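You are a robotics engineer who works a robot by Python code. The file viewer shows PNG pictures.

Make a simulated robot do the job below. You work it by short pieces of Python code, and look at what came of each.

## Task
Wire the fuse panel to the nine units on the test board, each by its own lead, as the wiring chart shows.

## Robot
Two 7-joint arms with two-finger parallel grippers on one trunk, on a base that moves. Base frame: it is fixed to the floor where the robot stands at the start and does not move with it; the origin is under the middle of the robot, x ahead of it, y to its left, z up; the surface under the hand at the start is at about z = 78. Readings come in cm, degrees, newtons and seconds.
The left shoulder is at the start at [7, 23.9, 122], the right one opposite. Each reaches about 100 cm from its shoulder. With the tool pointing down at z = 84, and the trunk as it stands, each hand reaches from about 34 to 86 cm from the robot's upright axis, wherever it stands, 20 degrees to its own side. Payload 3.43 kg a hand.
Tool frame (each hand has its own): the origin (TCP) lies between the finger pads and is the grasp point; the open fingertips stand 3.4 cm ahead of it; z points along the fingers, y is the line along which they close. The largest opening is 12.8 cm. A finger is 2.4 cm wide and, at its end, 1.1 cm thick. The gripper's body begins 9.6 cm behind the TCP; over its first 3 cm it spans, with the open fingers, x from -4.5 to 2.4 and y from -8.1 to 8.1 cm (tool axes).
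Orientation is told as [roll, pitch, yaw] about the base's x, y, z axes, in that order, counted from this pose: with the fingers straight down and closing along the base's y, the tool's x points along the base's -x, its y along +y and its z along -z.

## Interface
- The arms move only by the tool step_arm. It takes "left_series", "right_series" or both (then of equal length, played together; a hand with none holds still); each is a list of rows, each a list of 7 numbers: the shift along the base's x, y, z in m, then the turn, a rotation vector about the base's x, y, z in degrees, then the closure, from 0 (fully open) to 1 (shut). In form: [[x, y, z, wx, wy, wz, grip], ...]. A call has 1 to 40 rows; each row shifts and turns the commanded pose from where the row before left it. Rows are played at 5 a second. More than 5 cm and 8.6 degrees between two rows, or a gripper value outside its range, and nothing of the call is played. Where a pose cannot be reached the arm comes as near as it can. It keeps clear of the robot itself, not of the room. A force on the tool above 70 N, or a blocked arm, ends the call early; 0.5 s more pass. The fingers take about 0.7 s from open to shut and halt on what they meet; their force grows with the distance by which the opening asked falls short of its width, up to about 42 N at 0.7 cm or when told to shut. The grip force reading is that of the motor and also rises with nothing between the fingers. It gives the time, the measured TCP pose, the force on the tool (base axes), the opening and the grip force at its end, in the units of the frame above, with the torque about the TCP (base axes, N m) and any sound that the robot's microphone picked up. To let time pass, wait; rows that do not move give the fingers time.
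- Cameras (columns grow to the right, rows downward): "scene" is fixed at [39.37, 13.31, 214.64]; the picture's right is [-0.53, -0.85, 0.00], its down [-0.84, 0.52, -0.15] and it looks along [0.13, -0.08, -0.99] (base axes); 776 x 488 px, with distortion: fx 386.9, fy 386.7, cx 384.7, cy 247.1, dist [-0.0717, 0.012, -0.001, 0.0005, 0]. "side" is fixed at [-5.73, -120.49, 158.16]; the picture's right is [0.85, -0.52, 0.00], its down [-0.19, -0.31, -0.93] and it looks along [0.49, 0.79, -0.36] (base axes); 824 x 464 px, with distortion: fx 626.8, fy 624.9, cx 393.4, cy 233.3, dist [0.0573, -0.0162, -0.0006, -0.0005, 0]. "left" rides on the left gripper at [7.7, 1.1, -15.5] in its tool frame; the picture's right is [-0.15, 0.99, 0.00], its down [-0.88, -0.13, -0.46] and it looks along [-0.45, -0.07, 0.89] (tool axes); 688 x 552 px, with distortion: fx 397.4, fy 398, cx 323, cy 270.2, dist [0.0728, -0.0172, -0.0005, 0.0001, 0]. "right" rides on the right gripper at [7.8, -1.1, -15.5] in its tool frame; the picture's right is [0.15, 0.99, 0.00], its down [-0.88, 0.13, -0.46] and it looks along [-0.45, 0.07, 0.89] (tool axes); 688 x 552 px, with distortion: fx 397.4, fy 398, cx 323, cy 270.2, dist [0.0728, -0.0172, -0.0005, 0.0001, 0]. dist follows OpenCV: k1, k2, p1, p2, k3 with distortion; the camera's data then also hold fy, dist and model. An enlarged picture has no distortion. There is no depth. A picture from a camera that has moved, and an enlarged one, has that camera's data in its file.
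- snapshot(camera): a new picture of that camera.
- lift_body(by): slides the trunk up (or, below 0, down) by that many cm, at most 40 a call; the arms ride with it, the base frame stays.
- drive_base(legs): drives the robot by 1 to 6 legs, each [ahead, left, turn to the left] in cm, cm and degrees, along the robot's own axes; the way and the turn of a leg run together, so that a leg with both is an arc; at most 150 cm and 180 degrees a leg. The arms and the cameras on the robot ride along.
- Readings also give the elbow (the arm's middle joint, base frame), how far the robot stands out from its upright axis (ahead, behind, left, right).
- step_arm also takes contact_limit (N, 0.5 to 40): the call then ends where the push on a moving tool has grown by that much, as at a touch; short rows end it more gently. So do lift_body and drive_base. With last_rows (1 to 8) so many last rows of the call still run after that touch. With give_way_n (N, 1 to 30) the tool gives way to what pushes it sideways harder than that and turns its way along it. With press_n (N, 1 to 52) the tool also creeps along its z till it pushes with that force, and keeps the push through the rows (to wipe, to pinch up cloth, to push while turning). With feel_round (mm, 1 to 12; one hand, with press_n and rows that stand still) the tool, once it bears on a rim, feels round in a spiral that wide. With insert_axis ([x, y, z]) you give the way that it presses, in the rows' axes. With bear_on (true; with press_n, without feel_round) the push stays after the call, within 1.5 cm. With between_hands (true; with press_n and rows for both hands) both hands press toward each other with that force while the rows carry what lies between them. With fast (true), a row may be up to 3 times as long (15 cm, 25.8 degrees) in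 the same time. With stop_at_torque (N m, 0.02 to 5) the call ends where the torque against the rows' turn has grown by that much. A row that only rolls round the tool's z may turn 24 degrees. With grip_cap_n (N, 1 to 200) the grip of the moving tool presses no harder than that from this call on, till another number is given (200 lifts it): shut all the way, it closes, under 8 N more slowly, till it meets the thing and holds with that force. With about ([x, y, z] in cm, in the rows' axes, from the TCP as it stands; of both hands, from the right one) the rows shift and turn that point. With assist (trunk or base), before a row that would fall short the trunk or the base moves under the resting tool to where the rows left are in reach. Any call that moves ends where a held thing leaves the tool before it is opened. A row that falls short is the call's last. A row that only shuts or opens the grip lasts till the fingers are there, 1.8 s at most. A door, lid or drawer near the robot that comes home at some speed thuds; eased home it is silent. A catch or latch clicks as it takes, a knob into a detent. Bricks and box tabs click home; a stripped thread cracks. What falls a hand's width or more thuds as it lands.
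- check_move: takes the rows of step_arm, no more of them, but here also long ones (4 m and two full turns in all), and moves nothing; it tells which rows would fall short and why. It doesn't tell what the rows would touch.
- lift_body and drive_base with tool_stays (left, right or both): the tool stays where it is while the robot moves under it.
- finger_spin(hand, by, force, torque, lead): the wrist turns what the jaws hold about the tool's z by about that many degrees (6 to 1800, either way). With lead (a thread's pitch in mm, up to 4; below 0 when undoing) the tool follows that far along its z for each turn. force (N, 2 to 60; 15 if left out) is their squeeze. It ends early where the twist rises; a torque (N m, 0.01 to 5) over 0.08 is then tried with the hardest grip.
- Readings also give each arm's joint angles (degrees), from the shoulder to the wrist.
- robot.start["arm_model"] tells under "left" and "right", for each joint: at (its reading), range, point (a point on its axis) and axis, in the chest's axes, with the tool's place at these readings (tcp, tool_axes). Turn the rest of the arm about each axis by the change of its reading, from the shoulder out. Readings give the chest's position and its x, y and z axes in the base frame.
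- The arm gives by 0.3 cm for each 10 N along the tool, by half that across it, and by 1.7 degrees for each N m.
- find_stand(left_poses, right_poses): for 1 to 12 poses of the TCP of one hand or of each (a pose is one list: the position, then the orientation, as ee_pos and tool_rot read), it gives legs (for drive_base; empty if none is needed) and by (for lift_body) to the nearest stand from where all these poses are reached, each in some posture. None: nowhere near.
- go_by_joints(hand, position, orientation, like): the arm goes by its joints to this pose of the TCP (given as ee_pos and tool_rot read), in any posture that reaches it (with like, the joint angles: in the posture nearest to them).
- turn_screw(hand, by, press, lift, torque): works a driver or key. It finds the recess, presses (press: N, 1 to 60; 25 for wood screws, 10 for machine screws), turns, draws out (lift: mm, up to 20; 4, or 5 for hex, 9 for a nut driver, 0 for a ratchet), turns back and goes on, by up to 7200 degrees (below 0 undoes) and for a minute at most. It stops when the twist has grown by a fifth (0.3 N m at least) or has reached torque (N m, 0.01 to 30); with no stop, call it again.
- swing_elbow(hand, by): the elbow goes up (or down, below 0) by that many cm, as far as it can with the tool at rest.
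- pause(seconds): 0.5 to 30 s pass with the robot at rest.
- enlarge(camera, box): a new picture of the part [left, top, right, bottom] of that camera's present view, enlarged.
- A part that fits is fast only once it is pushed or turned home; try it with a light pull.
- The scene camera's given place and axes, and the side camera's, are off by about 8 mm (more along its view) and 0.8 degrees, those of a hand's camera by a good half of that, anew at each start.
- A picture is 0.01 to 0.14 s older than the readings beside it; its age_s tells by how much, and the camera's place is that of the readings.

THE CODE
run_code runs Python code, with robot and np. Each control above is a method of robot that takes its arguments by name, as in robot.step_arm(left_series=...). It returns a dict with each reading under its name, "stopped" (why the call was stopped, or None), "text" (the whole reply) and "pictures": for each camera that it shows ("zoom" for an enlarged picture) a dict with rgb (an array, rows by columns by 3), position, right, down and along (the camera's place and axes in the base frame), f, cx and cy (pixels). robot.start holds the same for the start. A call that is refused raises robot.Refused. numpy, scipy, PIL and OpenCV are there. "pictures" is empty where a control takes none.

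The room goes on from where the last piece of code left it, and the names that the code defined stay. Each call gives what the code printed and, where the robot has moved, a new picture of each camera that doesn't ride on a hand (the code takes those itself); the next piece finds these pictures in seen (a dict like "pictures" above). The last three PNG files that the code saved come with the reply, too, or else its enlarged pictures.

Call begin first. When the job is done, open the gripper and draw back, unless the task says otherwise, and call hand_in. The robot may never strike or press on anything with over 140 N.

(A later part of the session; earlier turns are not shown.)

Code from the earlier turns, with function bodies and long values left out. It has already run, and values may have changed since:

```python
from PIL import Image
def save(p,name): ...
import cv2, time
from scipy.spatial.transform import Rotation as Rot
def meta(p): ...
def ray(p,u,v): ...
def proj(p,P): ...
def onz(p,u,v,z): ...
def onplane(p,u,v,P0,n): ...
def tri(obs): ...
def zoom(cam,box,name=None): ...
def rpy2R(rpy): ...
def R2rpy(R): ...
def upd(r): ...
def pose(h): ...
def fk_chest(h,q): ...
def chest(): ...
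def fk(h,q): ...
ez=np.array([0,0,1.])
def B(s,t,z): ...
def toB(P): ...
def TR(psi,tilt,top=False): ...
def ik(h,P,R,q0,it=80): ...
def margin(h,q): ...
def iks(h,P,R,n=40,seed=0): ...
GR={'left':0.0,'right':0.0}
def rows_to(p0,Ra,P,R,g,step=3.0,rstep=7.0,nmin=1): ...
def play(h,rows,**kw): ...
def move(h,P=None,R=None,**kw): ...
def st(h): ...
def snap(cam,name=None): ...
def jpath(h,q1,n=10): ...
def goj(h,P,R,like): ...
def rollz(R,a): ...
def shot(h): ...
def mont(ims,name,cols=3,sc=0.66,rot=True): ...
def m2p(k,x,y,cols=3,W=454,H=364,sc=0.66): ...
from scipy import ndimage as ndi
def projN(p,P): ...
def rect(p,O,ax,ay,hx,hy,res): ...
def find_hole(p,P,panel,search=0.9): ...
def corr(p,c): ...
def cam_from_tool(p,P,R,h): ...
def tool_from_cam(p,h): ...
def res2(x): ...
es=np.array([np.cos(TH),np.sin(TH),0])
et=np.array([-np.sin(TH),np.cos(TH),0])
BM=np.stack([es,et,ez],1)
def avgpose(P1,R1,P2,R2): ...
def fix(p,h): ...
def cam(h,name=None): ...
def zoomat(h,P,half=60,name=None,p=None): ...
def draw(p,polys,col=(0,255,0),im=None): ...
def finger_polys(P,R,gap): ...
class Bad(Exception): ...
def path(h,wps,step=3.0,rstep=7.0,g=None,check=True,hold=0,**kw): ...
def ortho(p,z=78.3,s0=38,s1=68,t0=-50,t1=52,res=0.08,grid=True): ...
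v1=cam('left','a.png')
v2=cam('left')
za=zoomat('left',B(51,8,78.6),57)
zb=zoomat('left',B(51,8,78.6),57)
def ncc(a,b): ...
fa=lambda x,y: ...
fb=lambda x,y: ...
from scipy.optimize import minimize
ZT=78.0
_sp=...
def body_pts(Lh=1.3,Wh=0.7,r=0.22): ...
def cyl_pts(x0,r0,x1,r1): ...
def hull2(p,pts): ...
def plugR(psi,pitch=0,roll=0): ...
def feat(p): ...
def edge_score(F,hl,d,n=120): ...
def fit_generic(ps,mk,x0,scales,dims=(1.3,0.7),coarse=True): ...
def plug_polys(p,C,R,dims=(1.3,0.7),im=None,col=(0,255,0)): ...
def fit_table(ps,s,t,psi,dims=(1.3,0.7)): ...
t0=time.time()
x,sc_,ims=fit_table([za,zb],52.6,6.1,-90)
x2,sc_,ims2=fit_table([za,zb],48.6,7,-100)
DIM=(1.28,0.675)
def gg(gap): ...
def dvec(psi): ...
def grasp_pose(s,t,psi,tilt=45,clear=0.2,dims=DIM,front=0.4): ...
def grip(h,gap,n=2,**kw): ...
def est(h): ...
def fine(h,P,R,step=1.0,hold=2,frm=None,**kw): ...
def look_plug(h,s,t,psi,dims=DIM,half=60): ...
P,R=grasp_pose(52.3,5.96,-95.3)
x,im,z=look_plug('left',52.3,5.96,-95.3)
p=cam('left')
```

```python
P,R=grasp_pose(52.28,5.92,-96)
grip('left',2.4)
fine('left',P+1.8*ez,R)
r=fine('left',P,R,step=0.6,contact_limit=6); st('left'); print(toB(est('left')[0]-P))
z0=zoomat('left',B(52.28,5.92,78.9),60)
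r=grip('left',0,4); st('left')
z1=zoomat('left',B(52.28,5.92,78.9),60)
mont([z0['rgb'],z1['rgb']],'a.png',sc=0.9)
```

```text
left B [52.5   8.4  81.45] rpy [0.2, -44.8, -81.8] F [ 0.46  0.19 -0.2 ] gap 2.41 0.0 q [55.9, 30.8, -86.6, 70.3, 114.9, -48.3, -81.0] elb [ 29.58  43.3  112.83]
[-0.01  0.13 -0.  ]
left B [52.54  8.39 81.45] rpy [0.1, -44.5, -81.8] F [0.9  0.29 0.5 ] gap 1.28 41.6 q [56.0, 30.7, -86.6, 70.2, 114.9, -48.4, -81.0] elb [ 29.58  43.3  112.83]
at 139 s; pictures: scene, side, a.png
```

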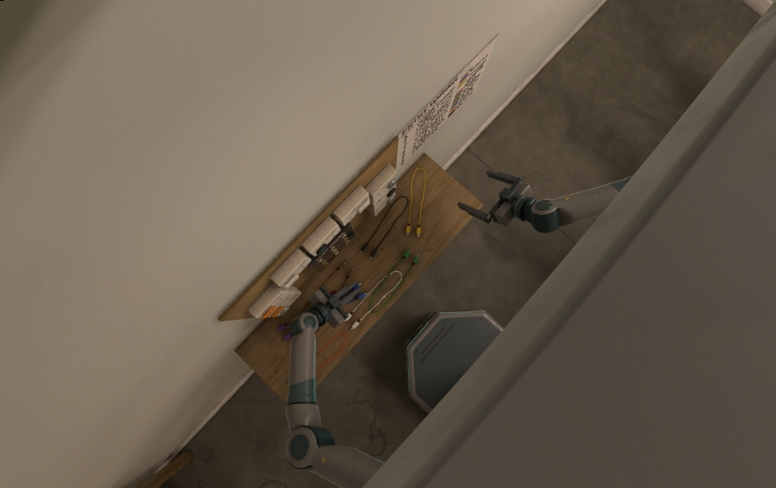

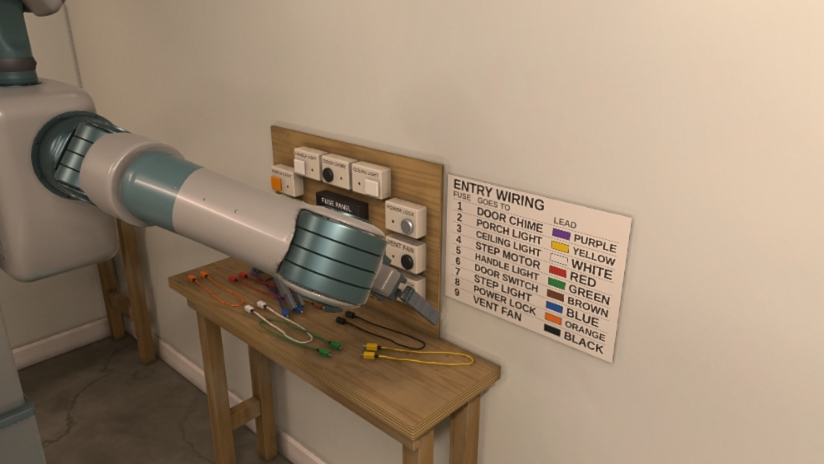

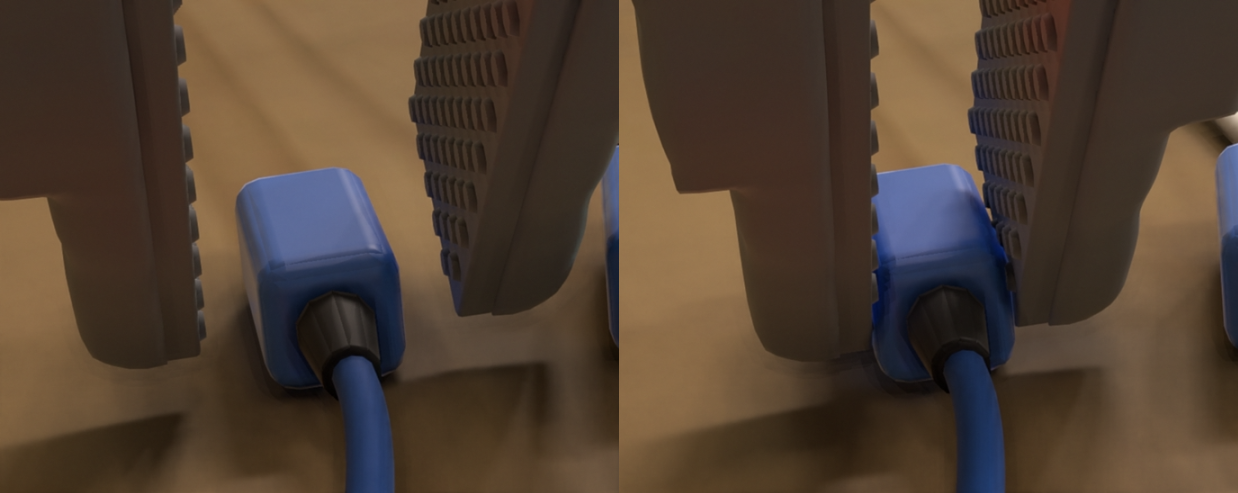

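```python
def tip_pose(s,t,z,psi,tilt=45,dims=DIM):
    # TCP pose that puts the held plug's centre at (s,t,z)
    P,R=grasp_pose(s,t,psi,tilt,dims=dims); return P+(z-ZT-dims[1])*ez,R
path('left',[tip_pose(52,7,85,-96),tip_pose(52,16,92,-80),tip_pose(54,28,93,-45)],step=2,rstep=5,hold=2); st('left')
move('right',B(46,-6,100),TR(70,30),hold=2); st('right')
p=cam('right'); q=cam('left'); mont([p['rgb'],q['rgb']],'a.png',sc=1)
```

```text
left B [52.4  29.82 95.87] rpy [-0.2, -45.1, -30.3] F [0.22 0.46 0.  ] gap 1.28 41.8 q [65.8, 65.3, -93.1, 108.2, 70.4, -24.5, 1.8] elb [ 16.17  61.78 125.6 ]
right B [46.04 -6.03 99.98] rpy [0.3, -30.1, 84.4] F [ 0.07  0.29 -0.4 ] gap 12.8 0.0 q [78.2, 41.1, -96.9, 117.9, 69.4, -51.7, 11.4] elb [ 32.55 -49.19 126.12]
at 147 s; pictures: scene, side, a.png
```

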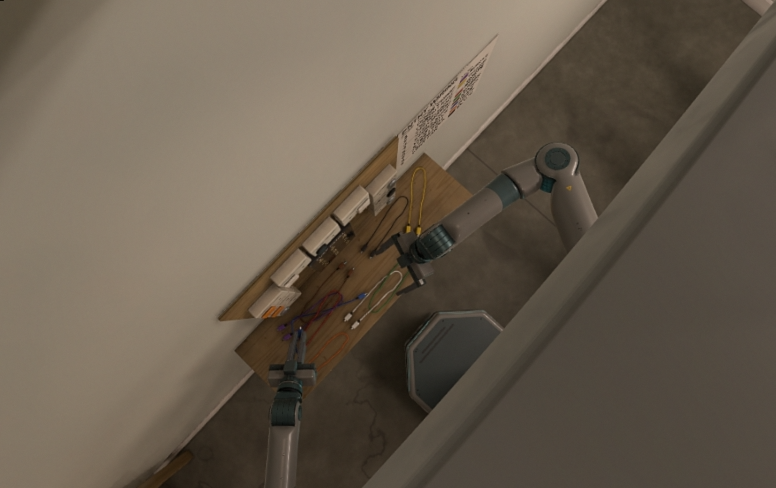

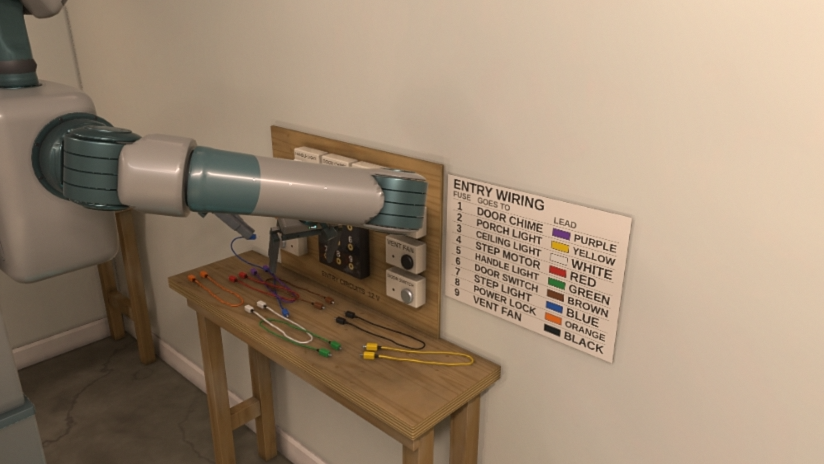

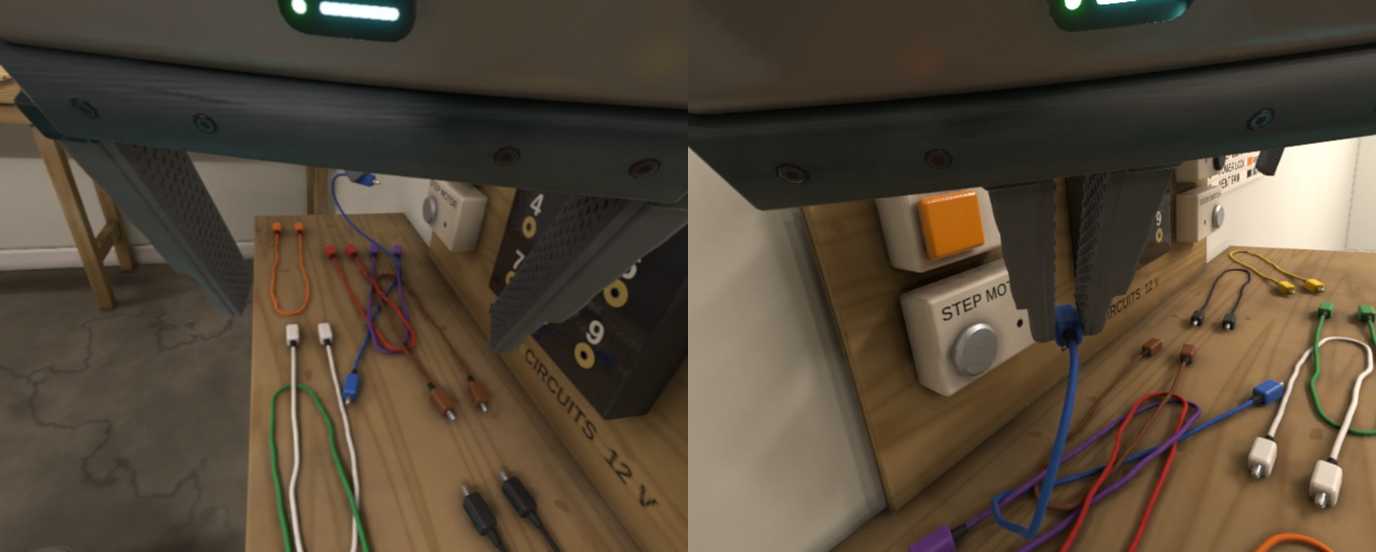

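```python
move('right',B(48,2,102),TR(75,40),hold=1)
path('left',[tip_pose(58,40,91,-15),tip_pose(62,49,88,0),tip_pose(62,54,88,0)],step=1.5,rstep=5,hold=2); st('left')
p=cam('right'); z=zoomat('right',B(56,28,80),110,p=p); q=cam('left'); mont([z['rgb'],q['rgb']],'a.png',sc=1)
```

```text
left B [59.57 53.89 90.79] rpy [0.2, -45.1, 14.4] F [ 0.24  0.14 -1.  ] gap 1.28 42.3 q [49.8, 66.5, -75.9, 88.1, 39.4, -28.0, 47.7] elb [ 13.12  62.09 121.62]
at 154 s; pictures: scene, side, a.png
```

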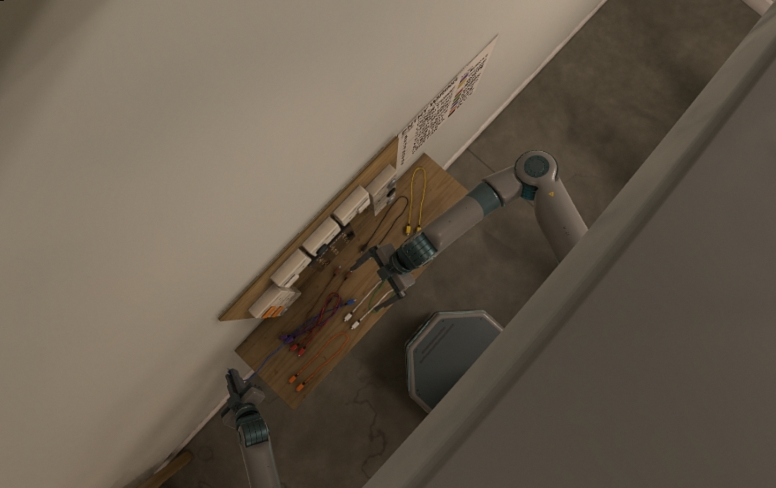

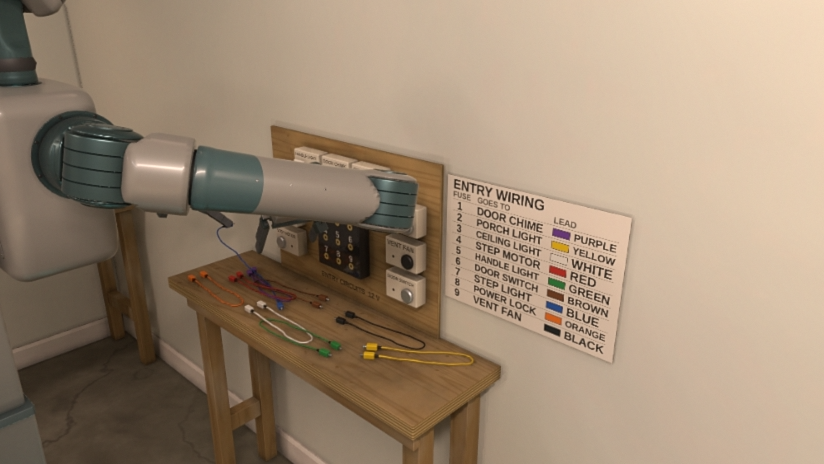

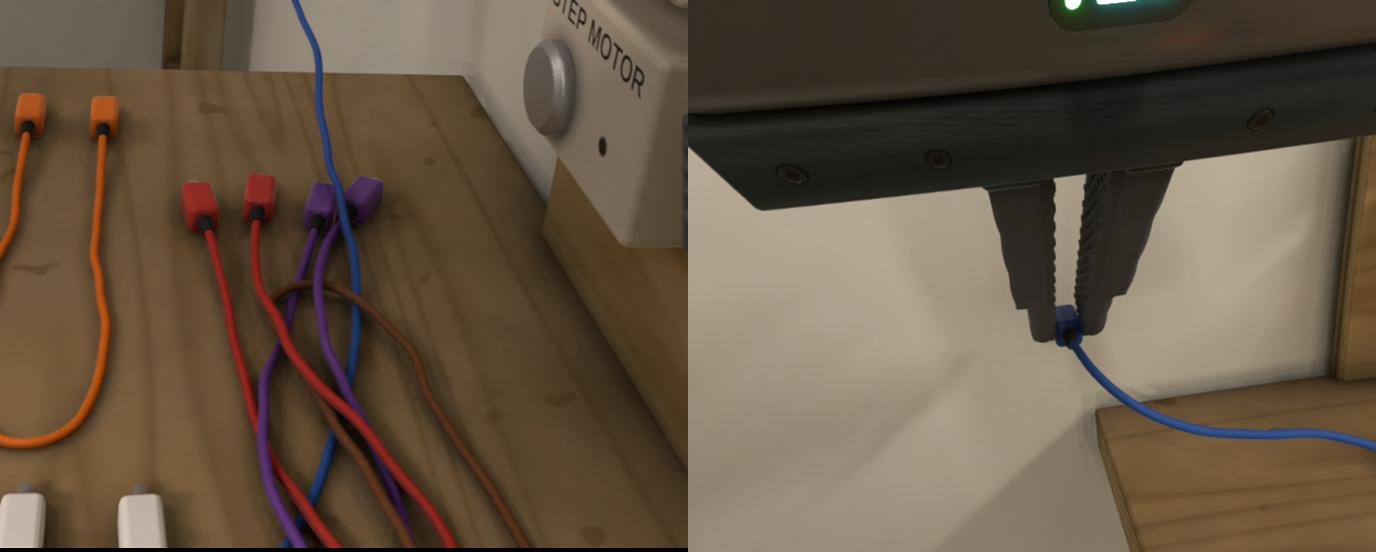

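```python
move('right',B(49,14,97),TR(75,15),hold=2)
p=cam('right'); z=zoomat('right',B(55,23,78),130,p=p); z2=zoomat('right',B(55,29,78),60,p=p)
mont([z['rgb'],z2['rgb']],'a.png',sc=1)
```

```text
at 155 s; pictures: scene, side, a.png
```

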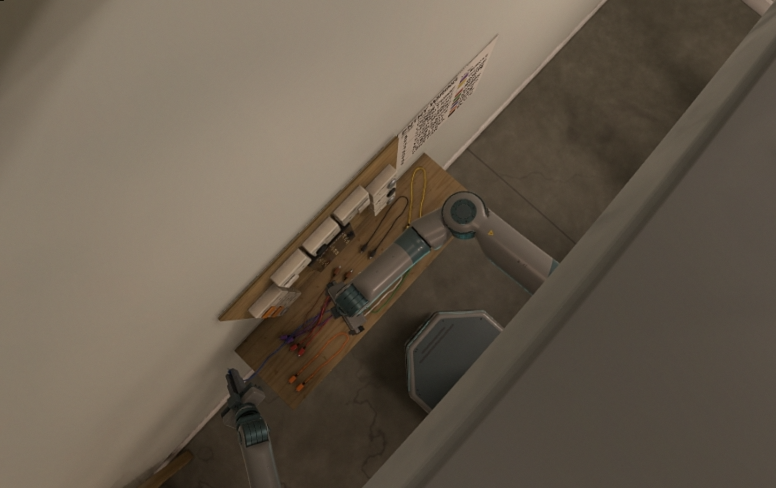

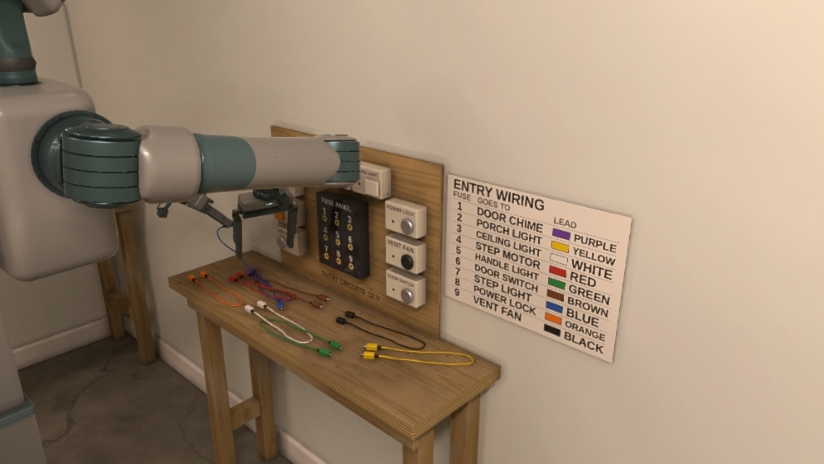

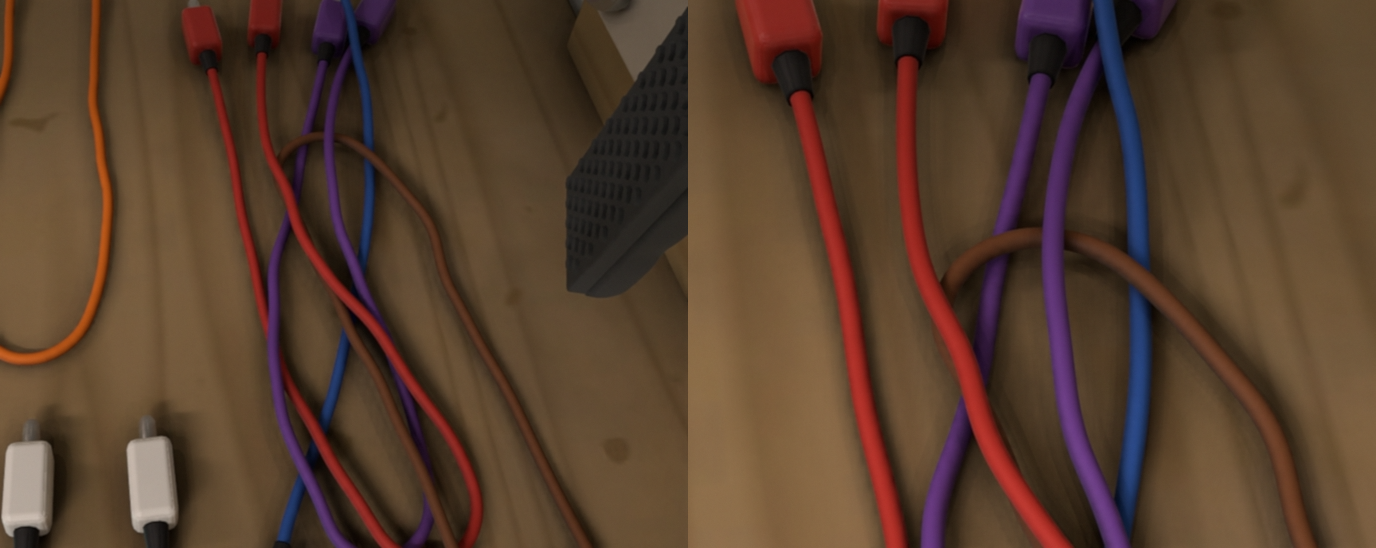

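```python
move('right',B(47,-6,96),TR(70,40),hold=1)
path('left',[tip_pose(58,44,98,0),tip_pose(56,30,106,0),tip_pose(55,24,110,0)],step=1.5,rstep=5,hold=2); st('left')
p=cam('right'); z=zoomat('right',B(55,20,83),130,p=p); mont([z['rgb'],p['rgb']],'a.png',sc=1)
```

```text
left B [ 52.55  23.9  112.88] rpy [0.2, -45.1, 14.2] F [ 0.25  0.56 -0.5 ] gap 1.28 42.0 q [67.8, 50.5, -69.8, 132.3, 37.2, -89.5, 73.3] elb [ 25.09  55.34 123.78]
at 164 s; pictures: scene, side, a.png
```

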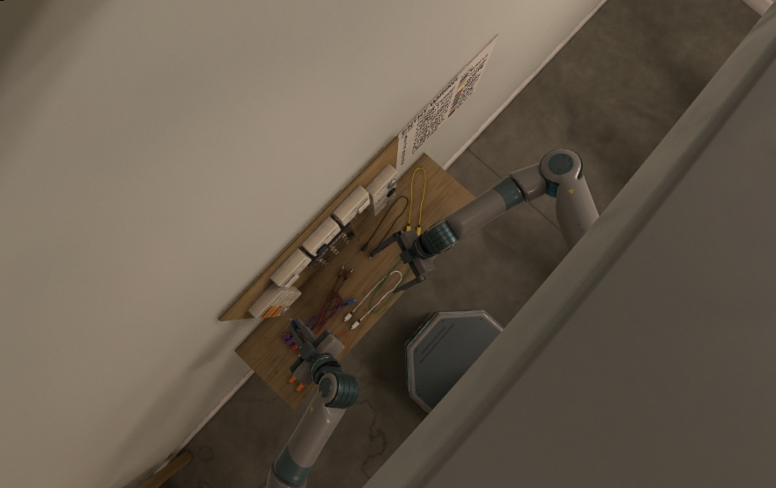

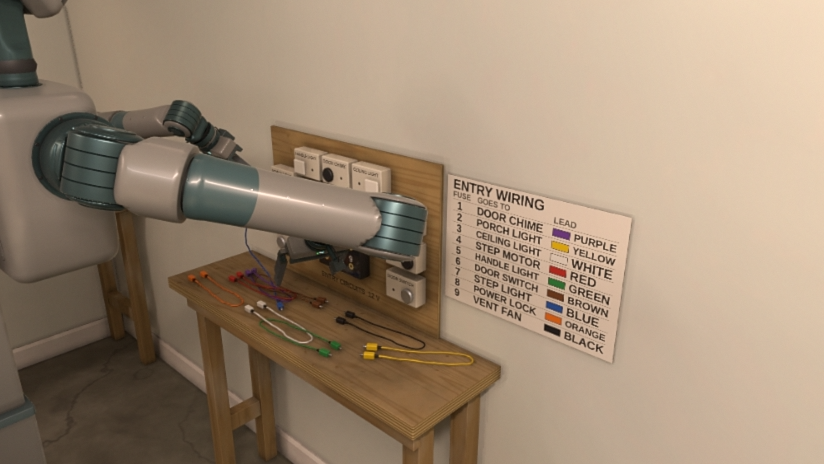

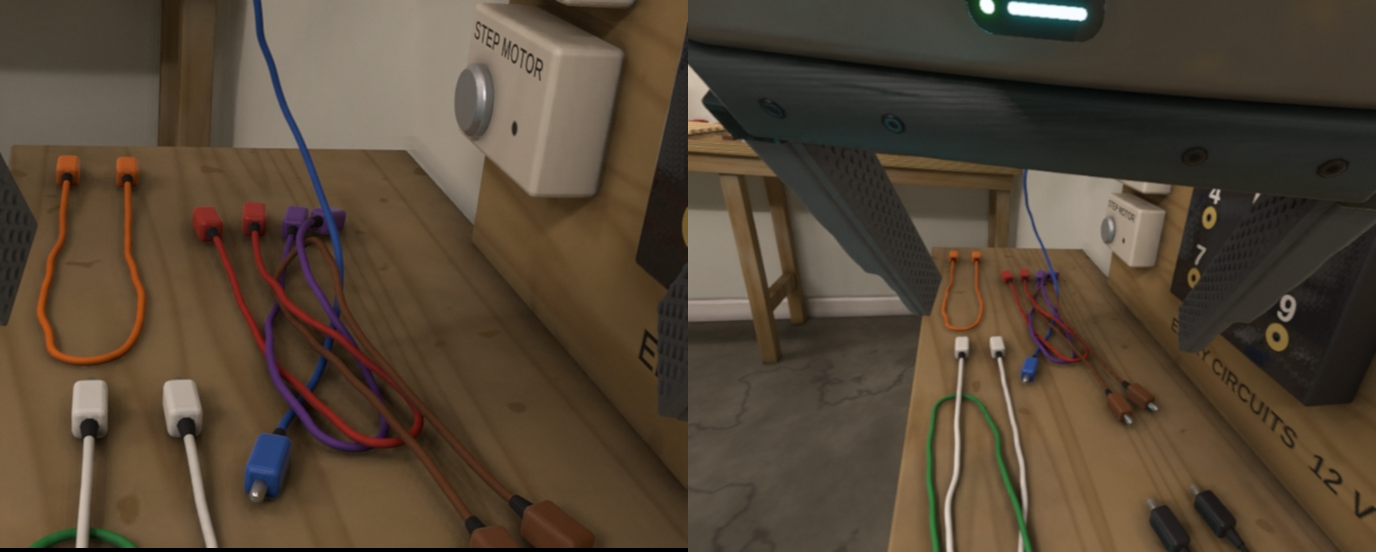

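```python
path('left',[tip_pose(58,27,119,0)],step=1.0,rstep=5,hold=2); st('left')
p=cam('right'); z=zoomat('right',B(55,20,83),130,p=p); 
path('left',[tip_pose(60,29,125,0)],step=1.0,rstep=5,hold=2); st('left')
z2=zoomat('right',B(55,20,83),130,p=p); mont([z['rgb'],z2['rgb']],'a.png',sc=1)
```

```text
left B [ 55.78  27.07 121.88] rpy [-0.3, -44.6, 14.6] F [-0.14  0.24 -0.2 ] gap 1.28 42.2 q [76.4, 52.5, -64.3, 126.2, 50.1, -89.3, 65.3] elb [ 25.33  56.19 129.08]
left B [ 57.64  28.91 127.72] rpy [0.2, -45.1, 14.3] F [-0.44 -0.09 -0.3 ] gap 1.28 42.1 q [81.7, 52.3, -61.1, 120.9, 56.1, -90.9, 59.4] elb [ 25.44  56.53 131.73]
at 168 s; pictures: scene, side, a.png
```

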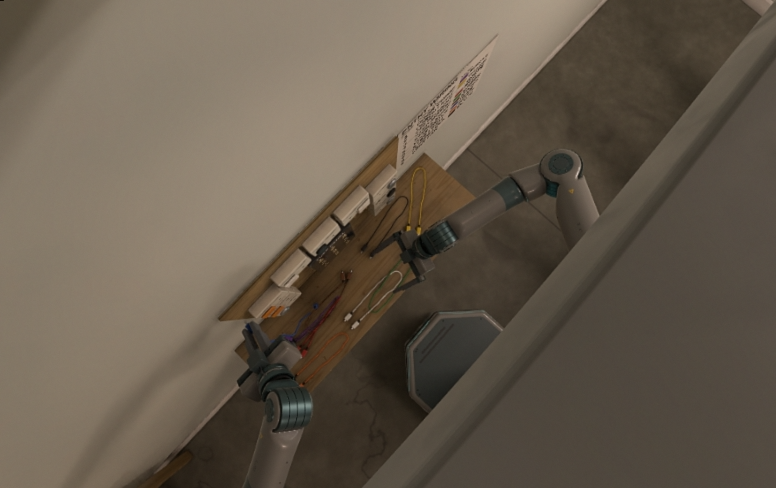

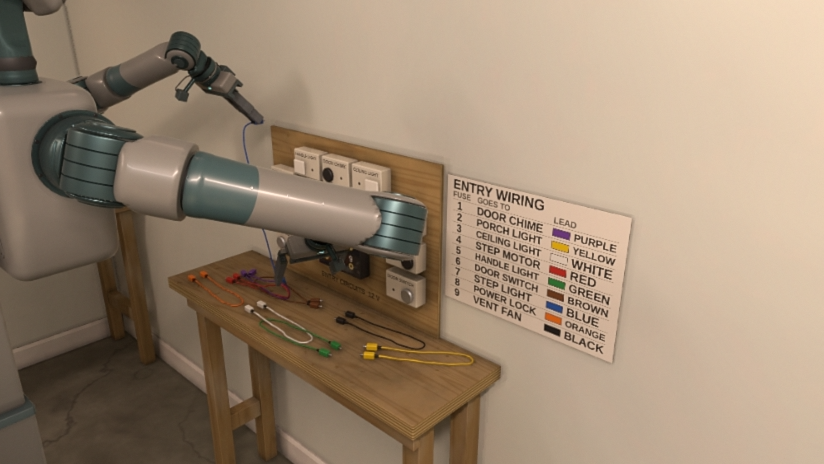

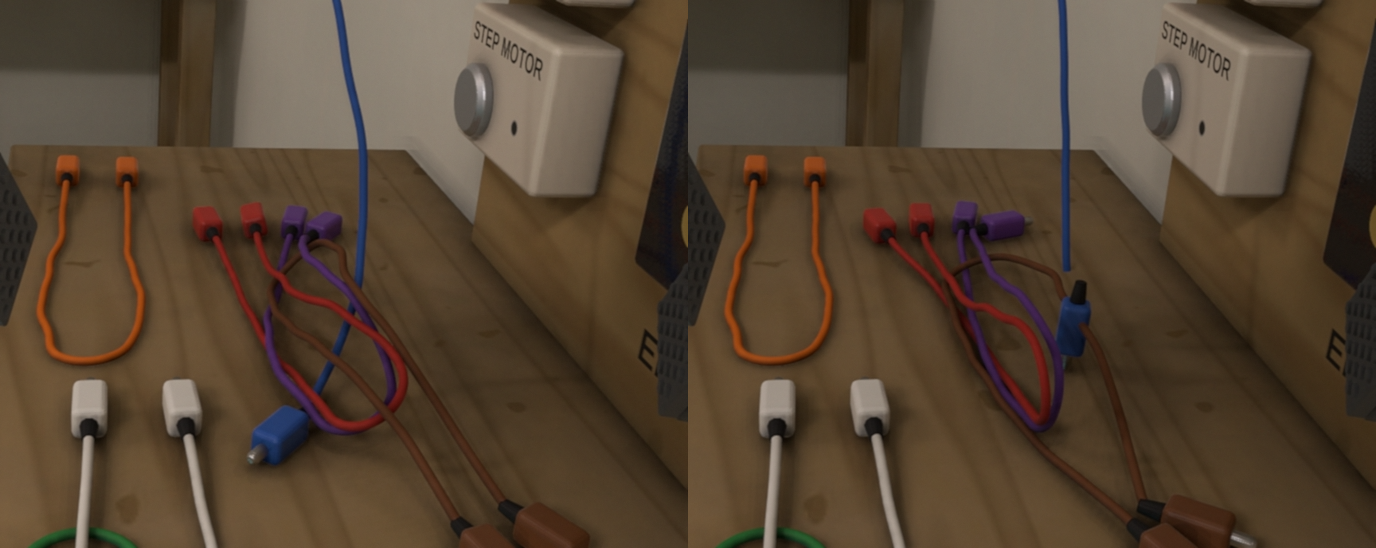

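```python
r=upd(robot.pause(seconds=1.5)); print([l for l in r['text'].split('\n') if 'force' in l or 'sound' in l])
p=cam('right'); z=zoomat('right',B(57.5,18,82),58,p=p); z2=zoomat('right',B(55,20,83),130,p=p); mont([z['rgb'],z2['rgb']],'a.png',sc=1)
```

```text
['left_contact_force: [-0.9, 0.1, -0.9]', 'left_mean force: [0.23, 0.01, -0.13]', 'left_finger_force: 42.6', 'right_contact_force: [0.3, 0.5, -0.4]', 'right_mean force: [0.2, 0.13, 0.13]', 'right_finger_force: 0.0']
at 170 s; pictures: scene, side, a.png
```

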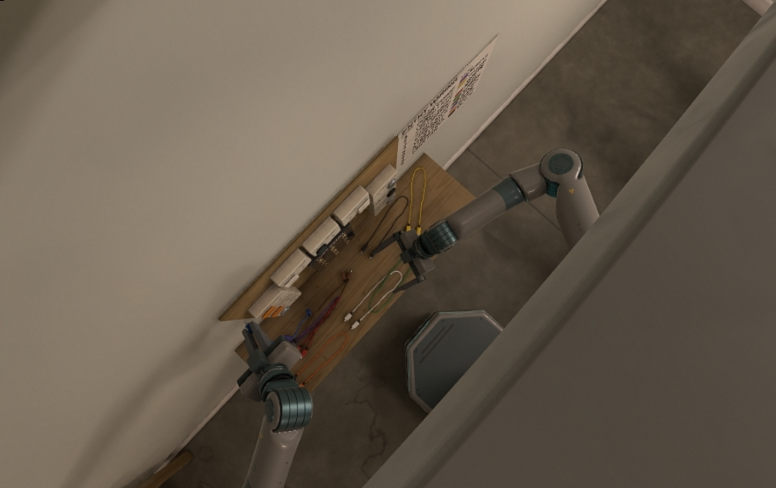

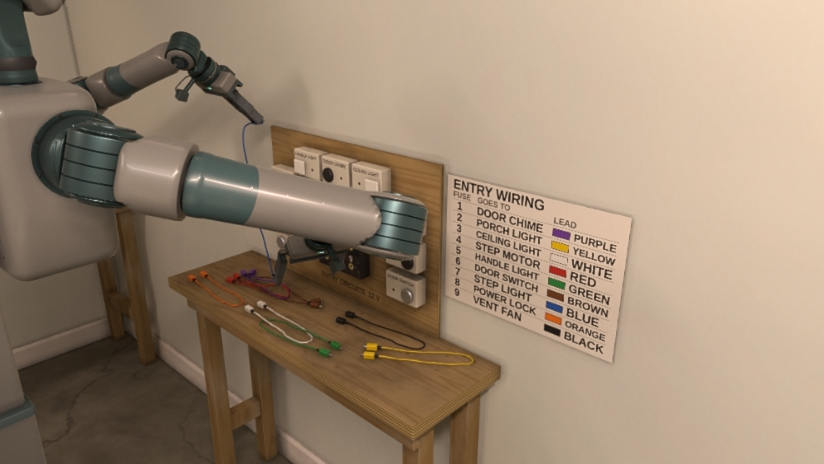

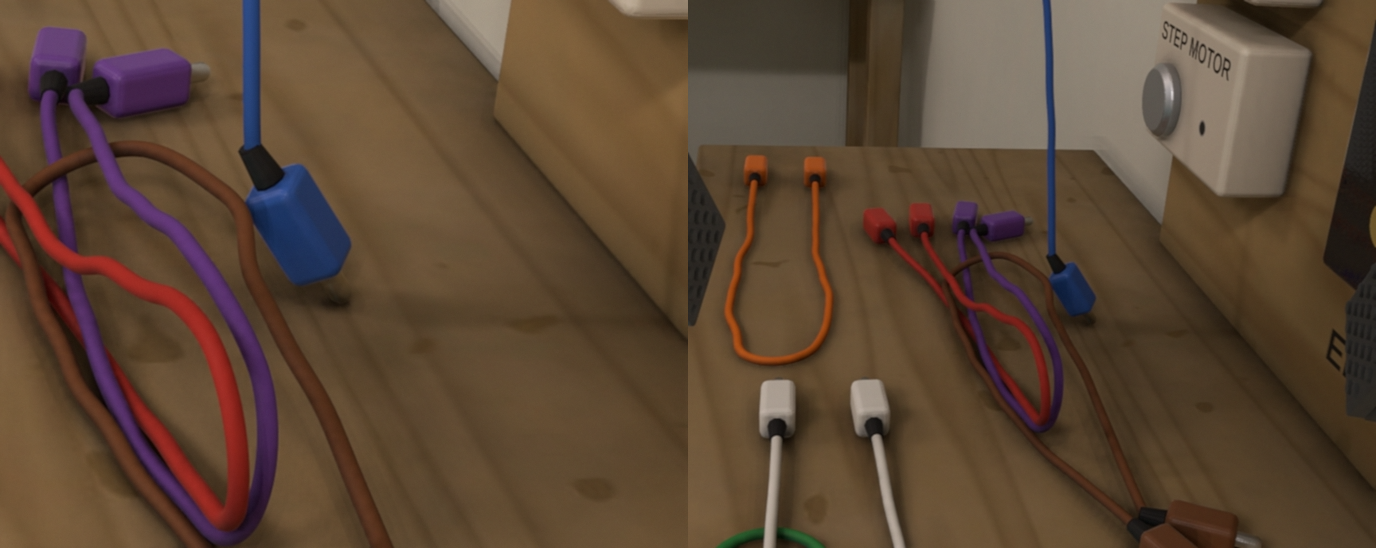

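```python
move('right',B(45,-30,98),TR(65,50),hold=1); st('right')
path('left',[tip_pose(58,28,131,0,),tip_pose(55,0,131,0)],step=1.0,rstep=5,hold=8); st('left')
p=cam('right'); mont([p['rgb']],'a.png',sc=1)
```

```text
right B [ 44.88 -29.92  98.08] rpy [-0.3, -49.8, 79.4] F [-0.65  0.27  0.4 ] gap 12.8 0.1 q [63.0, 74.6, -92.3, 111.6, 115.2, -25.5, -56.0] elb [ 12.17 -64.21 127.44]
left B [ 52.54   0.18 133.6 ] rpy [0.3, -45.1, 13.7] F [-0.43  0.32 -0.5 ] gap 1.28 42.0 q [105.2, 16.9, -79.9, 114.8, 63.8, -101.3, 91.6] elb [ 37.77  34.01 145.77]
at 183 s; pictures: scene, side, a.png
```

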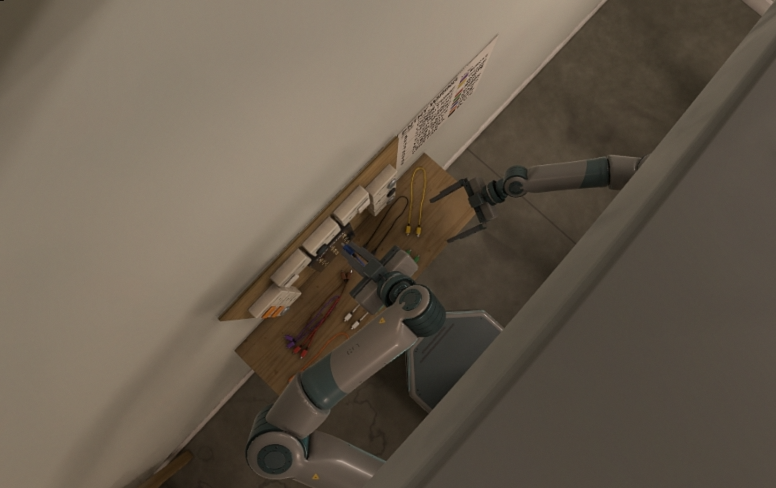

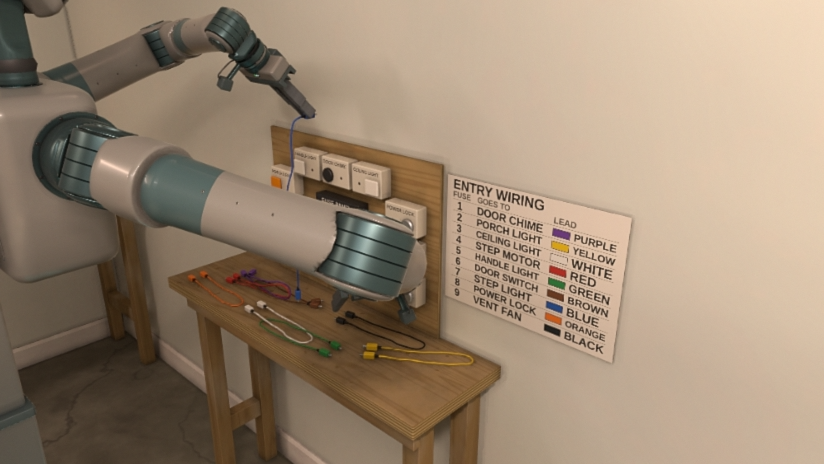

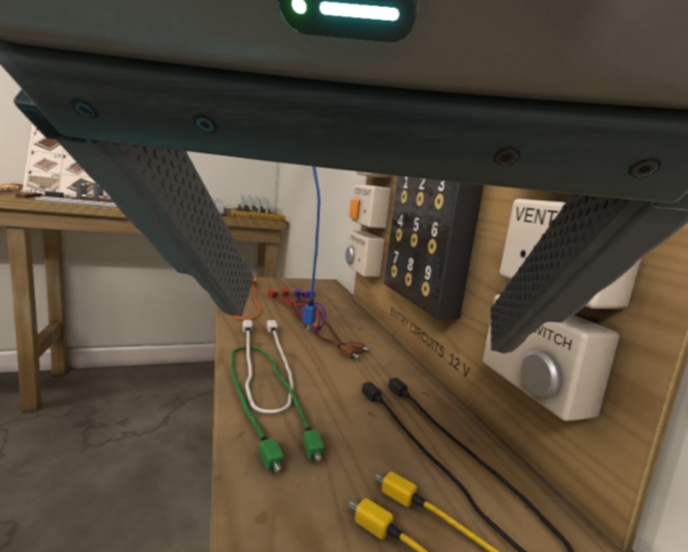

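```python
P,e=tri([(p,687-310,551-315),(seen['side'],298,294)]); print(toB(P),e)
path('left',[tip_pose(55.5,-3,126,0),tip_pose(55.5,2,123,0),tip_pose(55.5,7,119,0),tip_pose(55,18,108,0)],step=1.2,rstep=5,hold=2); st('left')
p=cam('right'); z=zoomat('right',B(50,5,80),100,p=p); mont([z['rgb']],'a.png',sc=1)
```

```text
[49.99  1.05 85.93] [0.20358280829825867, 0.20358280829825512]
left B [ 52.64  18.03 110.79] rpy [-0.7, -45.0, 14.9] F [-0.44 -0.09  0.3 ] gap 1.28 41.6 q [85.4, 43.5, -95.9, 130.6, 36.2, -84.3, 91.6] elb [ 30.5   51.52 130.81]
at 193 s; pictures: scene, side, a.png
```

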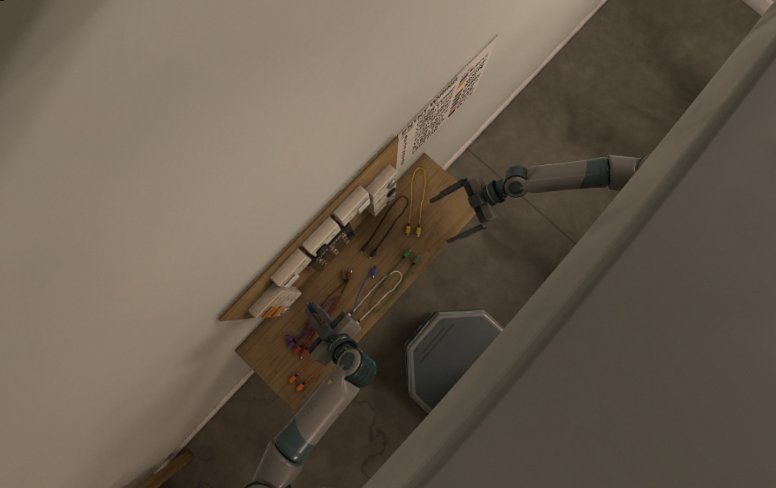

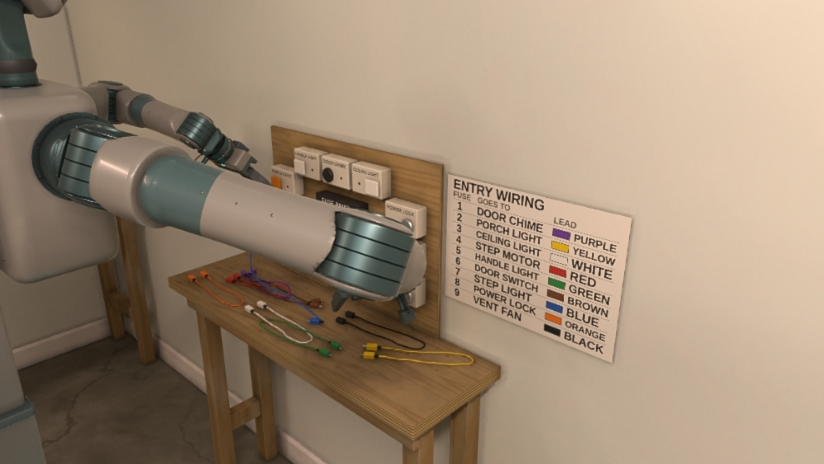

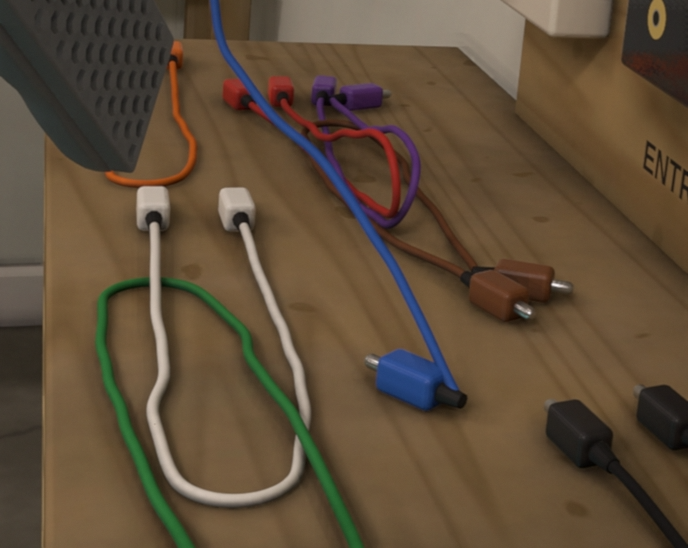

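```python
path('left',[tip_pose(53,30,100,5),tip_pose(52,40,90,15),tip_pose(53,46,82,25)],step=1.5,rstep=5,hold=2); st('left')
p=cam('right'); z=zoomat('right',B(50,10,80),100,p=p); q=cam('left'); mont([z['rgb'],q['rgb']],'a.png',sc=1)
```

```text
left B [50.75 45.1  85.  ] rpy [0.4, -44.9, 39.0] F [-0.17  0.15 -0.4 ] gap 1.28 41.4 q [59.4, 59.8, -103.3, 106.5, 8.1, -62.7, 108.5] elb [ 17.83  59.85 120.86]
at 199 s; pictures: scene, side, a.png
```

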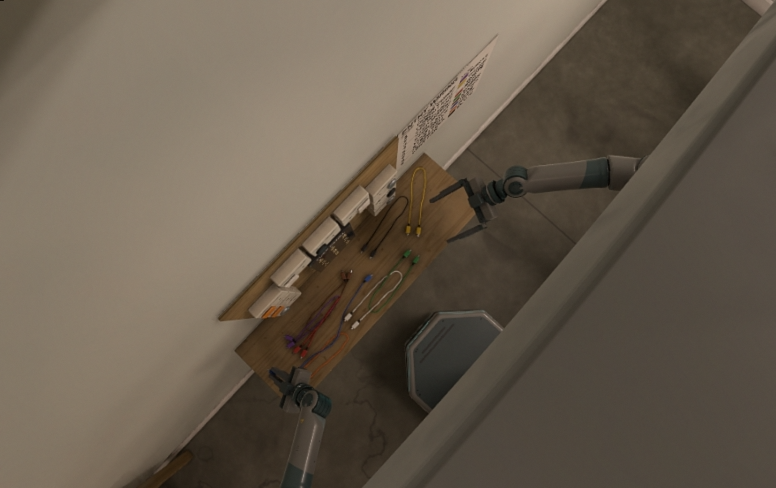

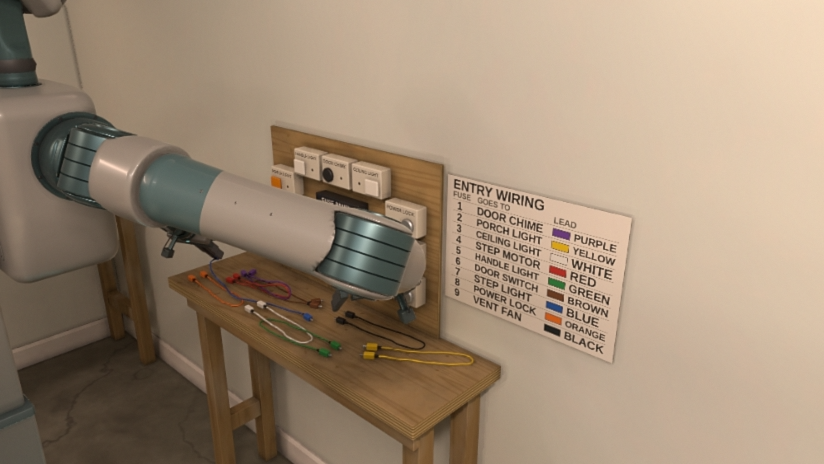

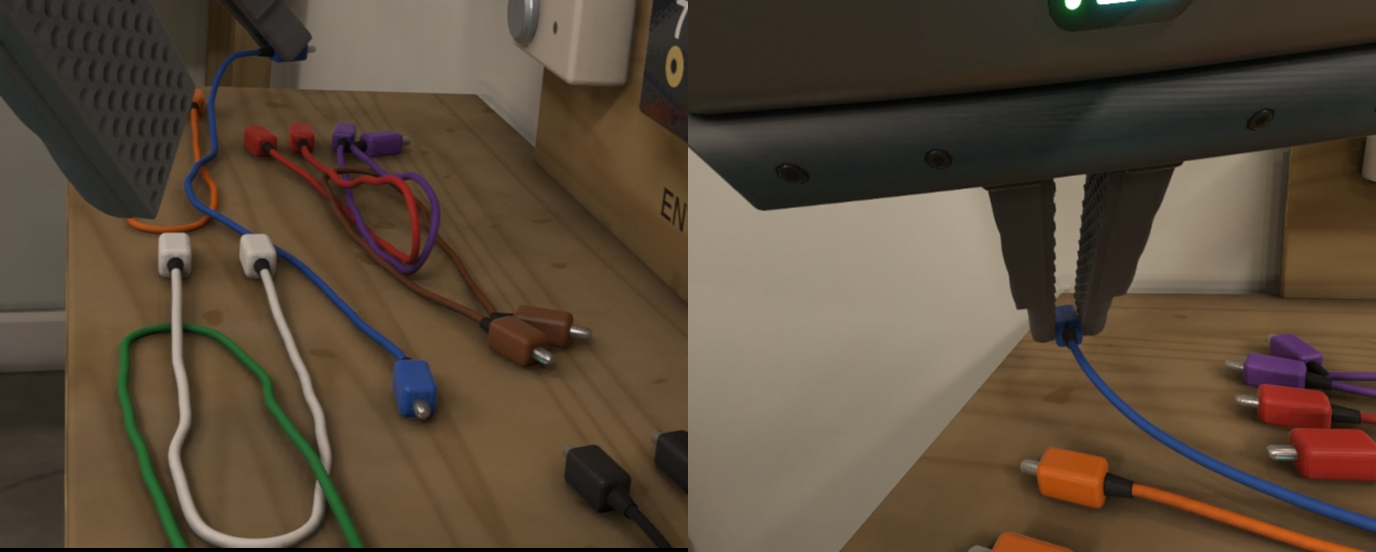

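```python
def setdown(h,s,t,psi,tilt=45,dims=DIM,up=5,gap=2.6):
    P,R=grasp_pose(s,t,psi,tilt,dims=dims)
    move(h,P+1.5*ez,R,step=1.5,rstep=5)
    fine(h,P+0.03*ez,R,step=0.6,hold=1,contact_limit=5)
    grip(h,gap,3)
    move(h,pose(h)[0]+up*ez,None,step=1.5)
setdown('left',55,46,20); st('left')
move('left',B(50,18,104),TR(0,-5),g=0,hold=2); st('left')
v=cam('left'); z=zoomat('left',B(54,18,78),260,p=v)
Image.fromarray(ortho(z,t0=-12,t1=52,res=0.05)).save('a.png')
```

```text
left B [52.69 45.02 86.58] rpy [0.4, -45.3, 34.2] F [-0.46 -0.19  0.  ] gap 2.57 0.1 q [62.0, 60.6, -104.2, 105.6, 8.5, -57.5, 104.5] elb [ 17.68  59.91 122.43]
left B [ 50.07  18.19 104.01] rpy [-0.4, 5.1, 14.5] F [ 0.19 -0.05  0.3 ] gap 12.8 0.0 q [90.1, 35.7, -99.1, 100.2, 93.1, -83.0, 63.4] elb [ 34.15  46.49 132.89]
at 207 s; pictures: scene, side, a.png
```

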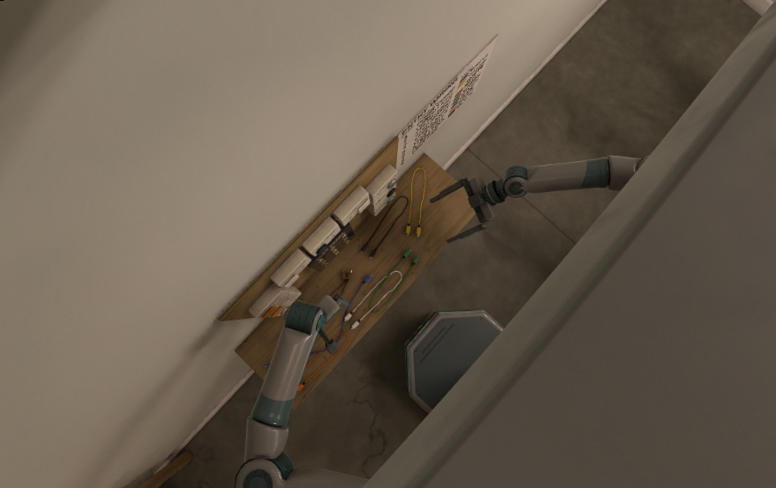

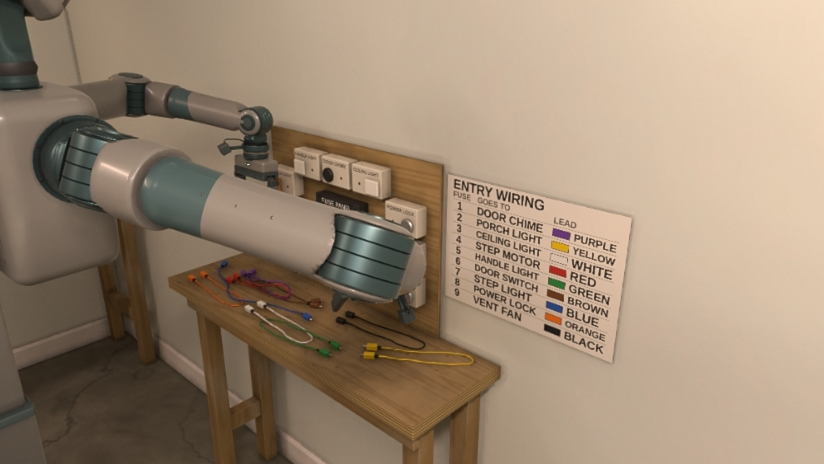

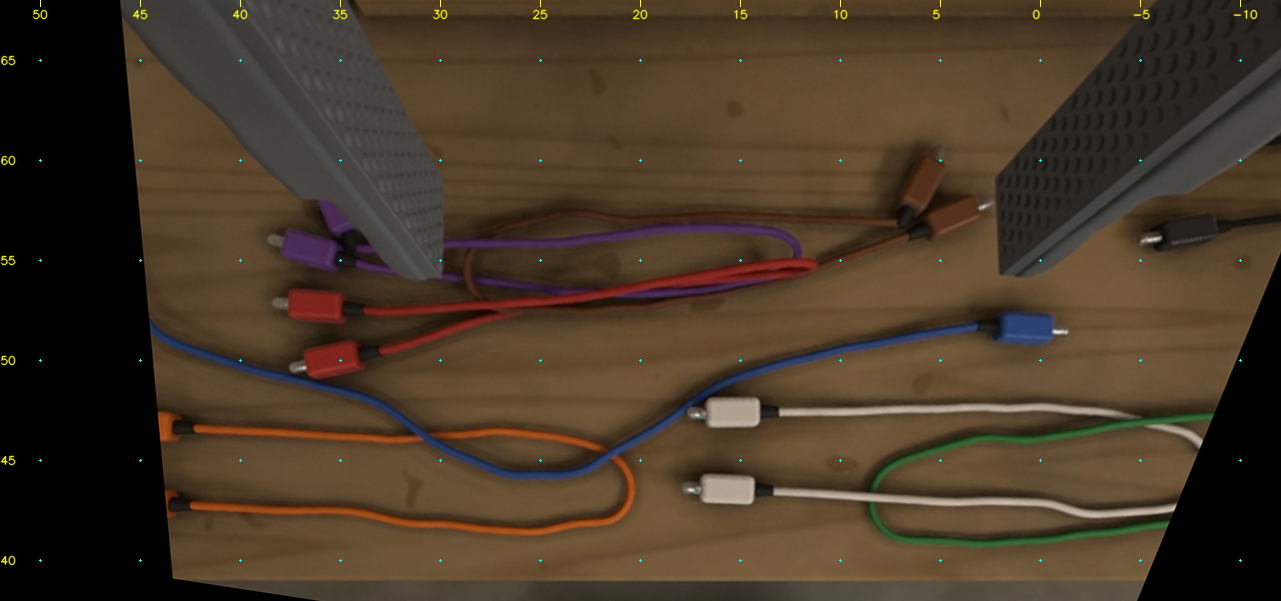

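```python
move('left',B(52,20,93),TR(0,0),hold=2)
v=cam('left'); z=zoomat('left',B(54,25,78),85,p=v); z2=zoomat('left',B(54,13,78),85,p=v)
mont([z['rgb'],z2['rgb']],'a.png',sc=1)
z3=zoomat('right',B(54,20,79),58); mont([z3['rgb']],'b.png',sc=1)
```

```text
at 208 s; pictures: scene, side, a.png, b.png
```

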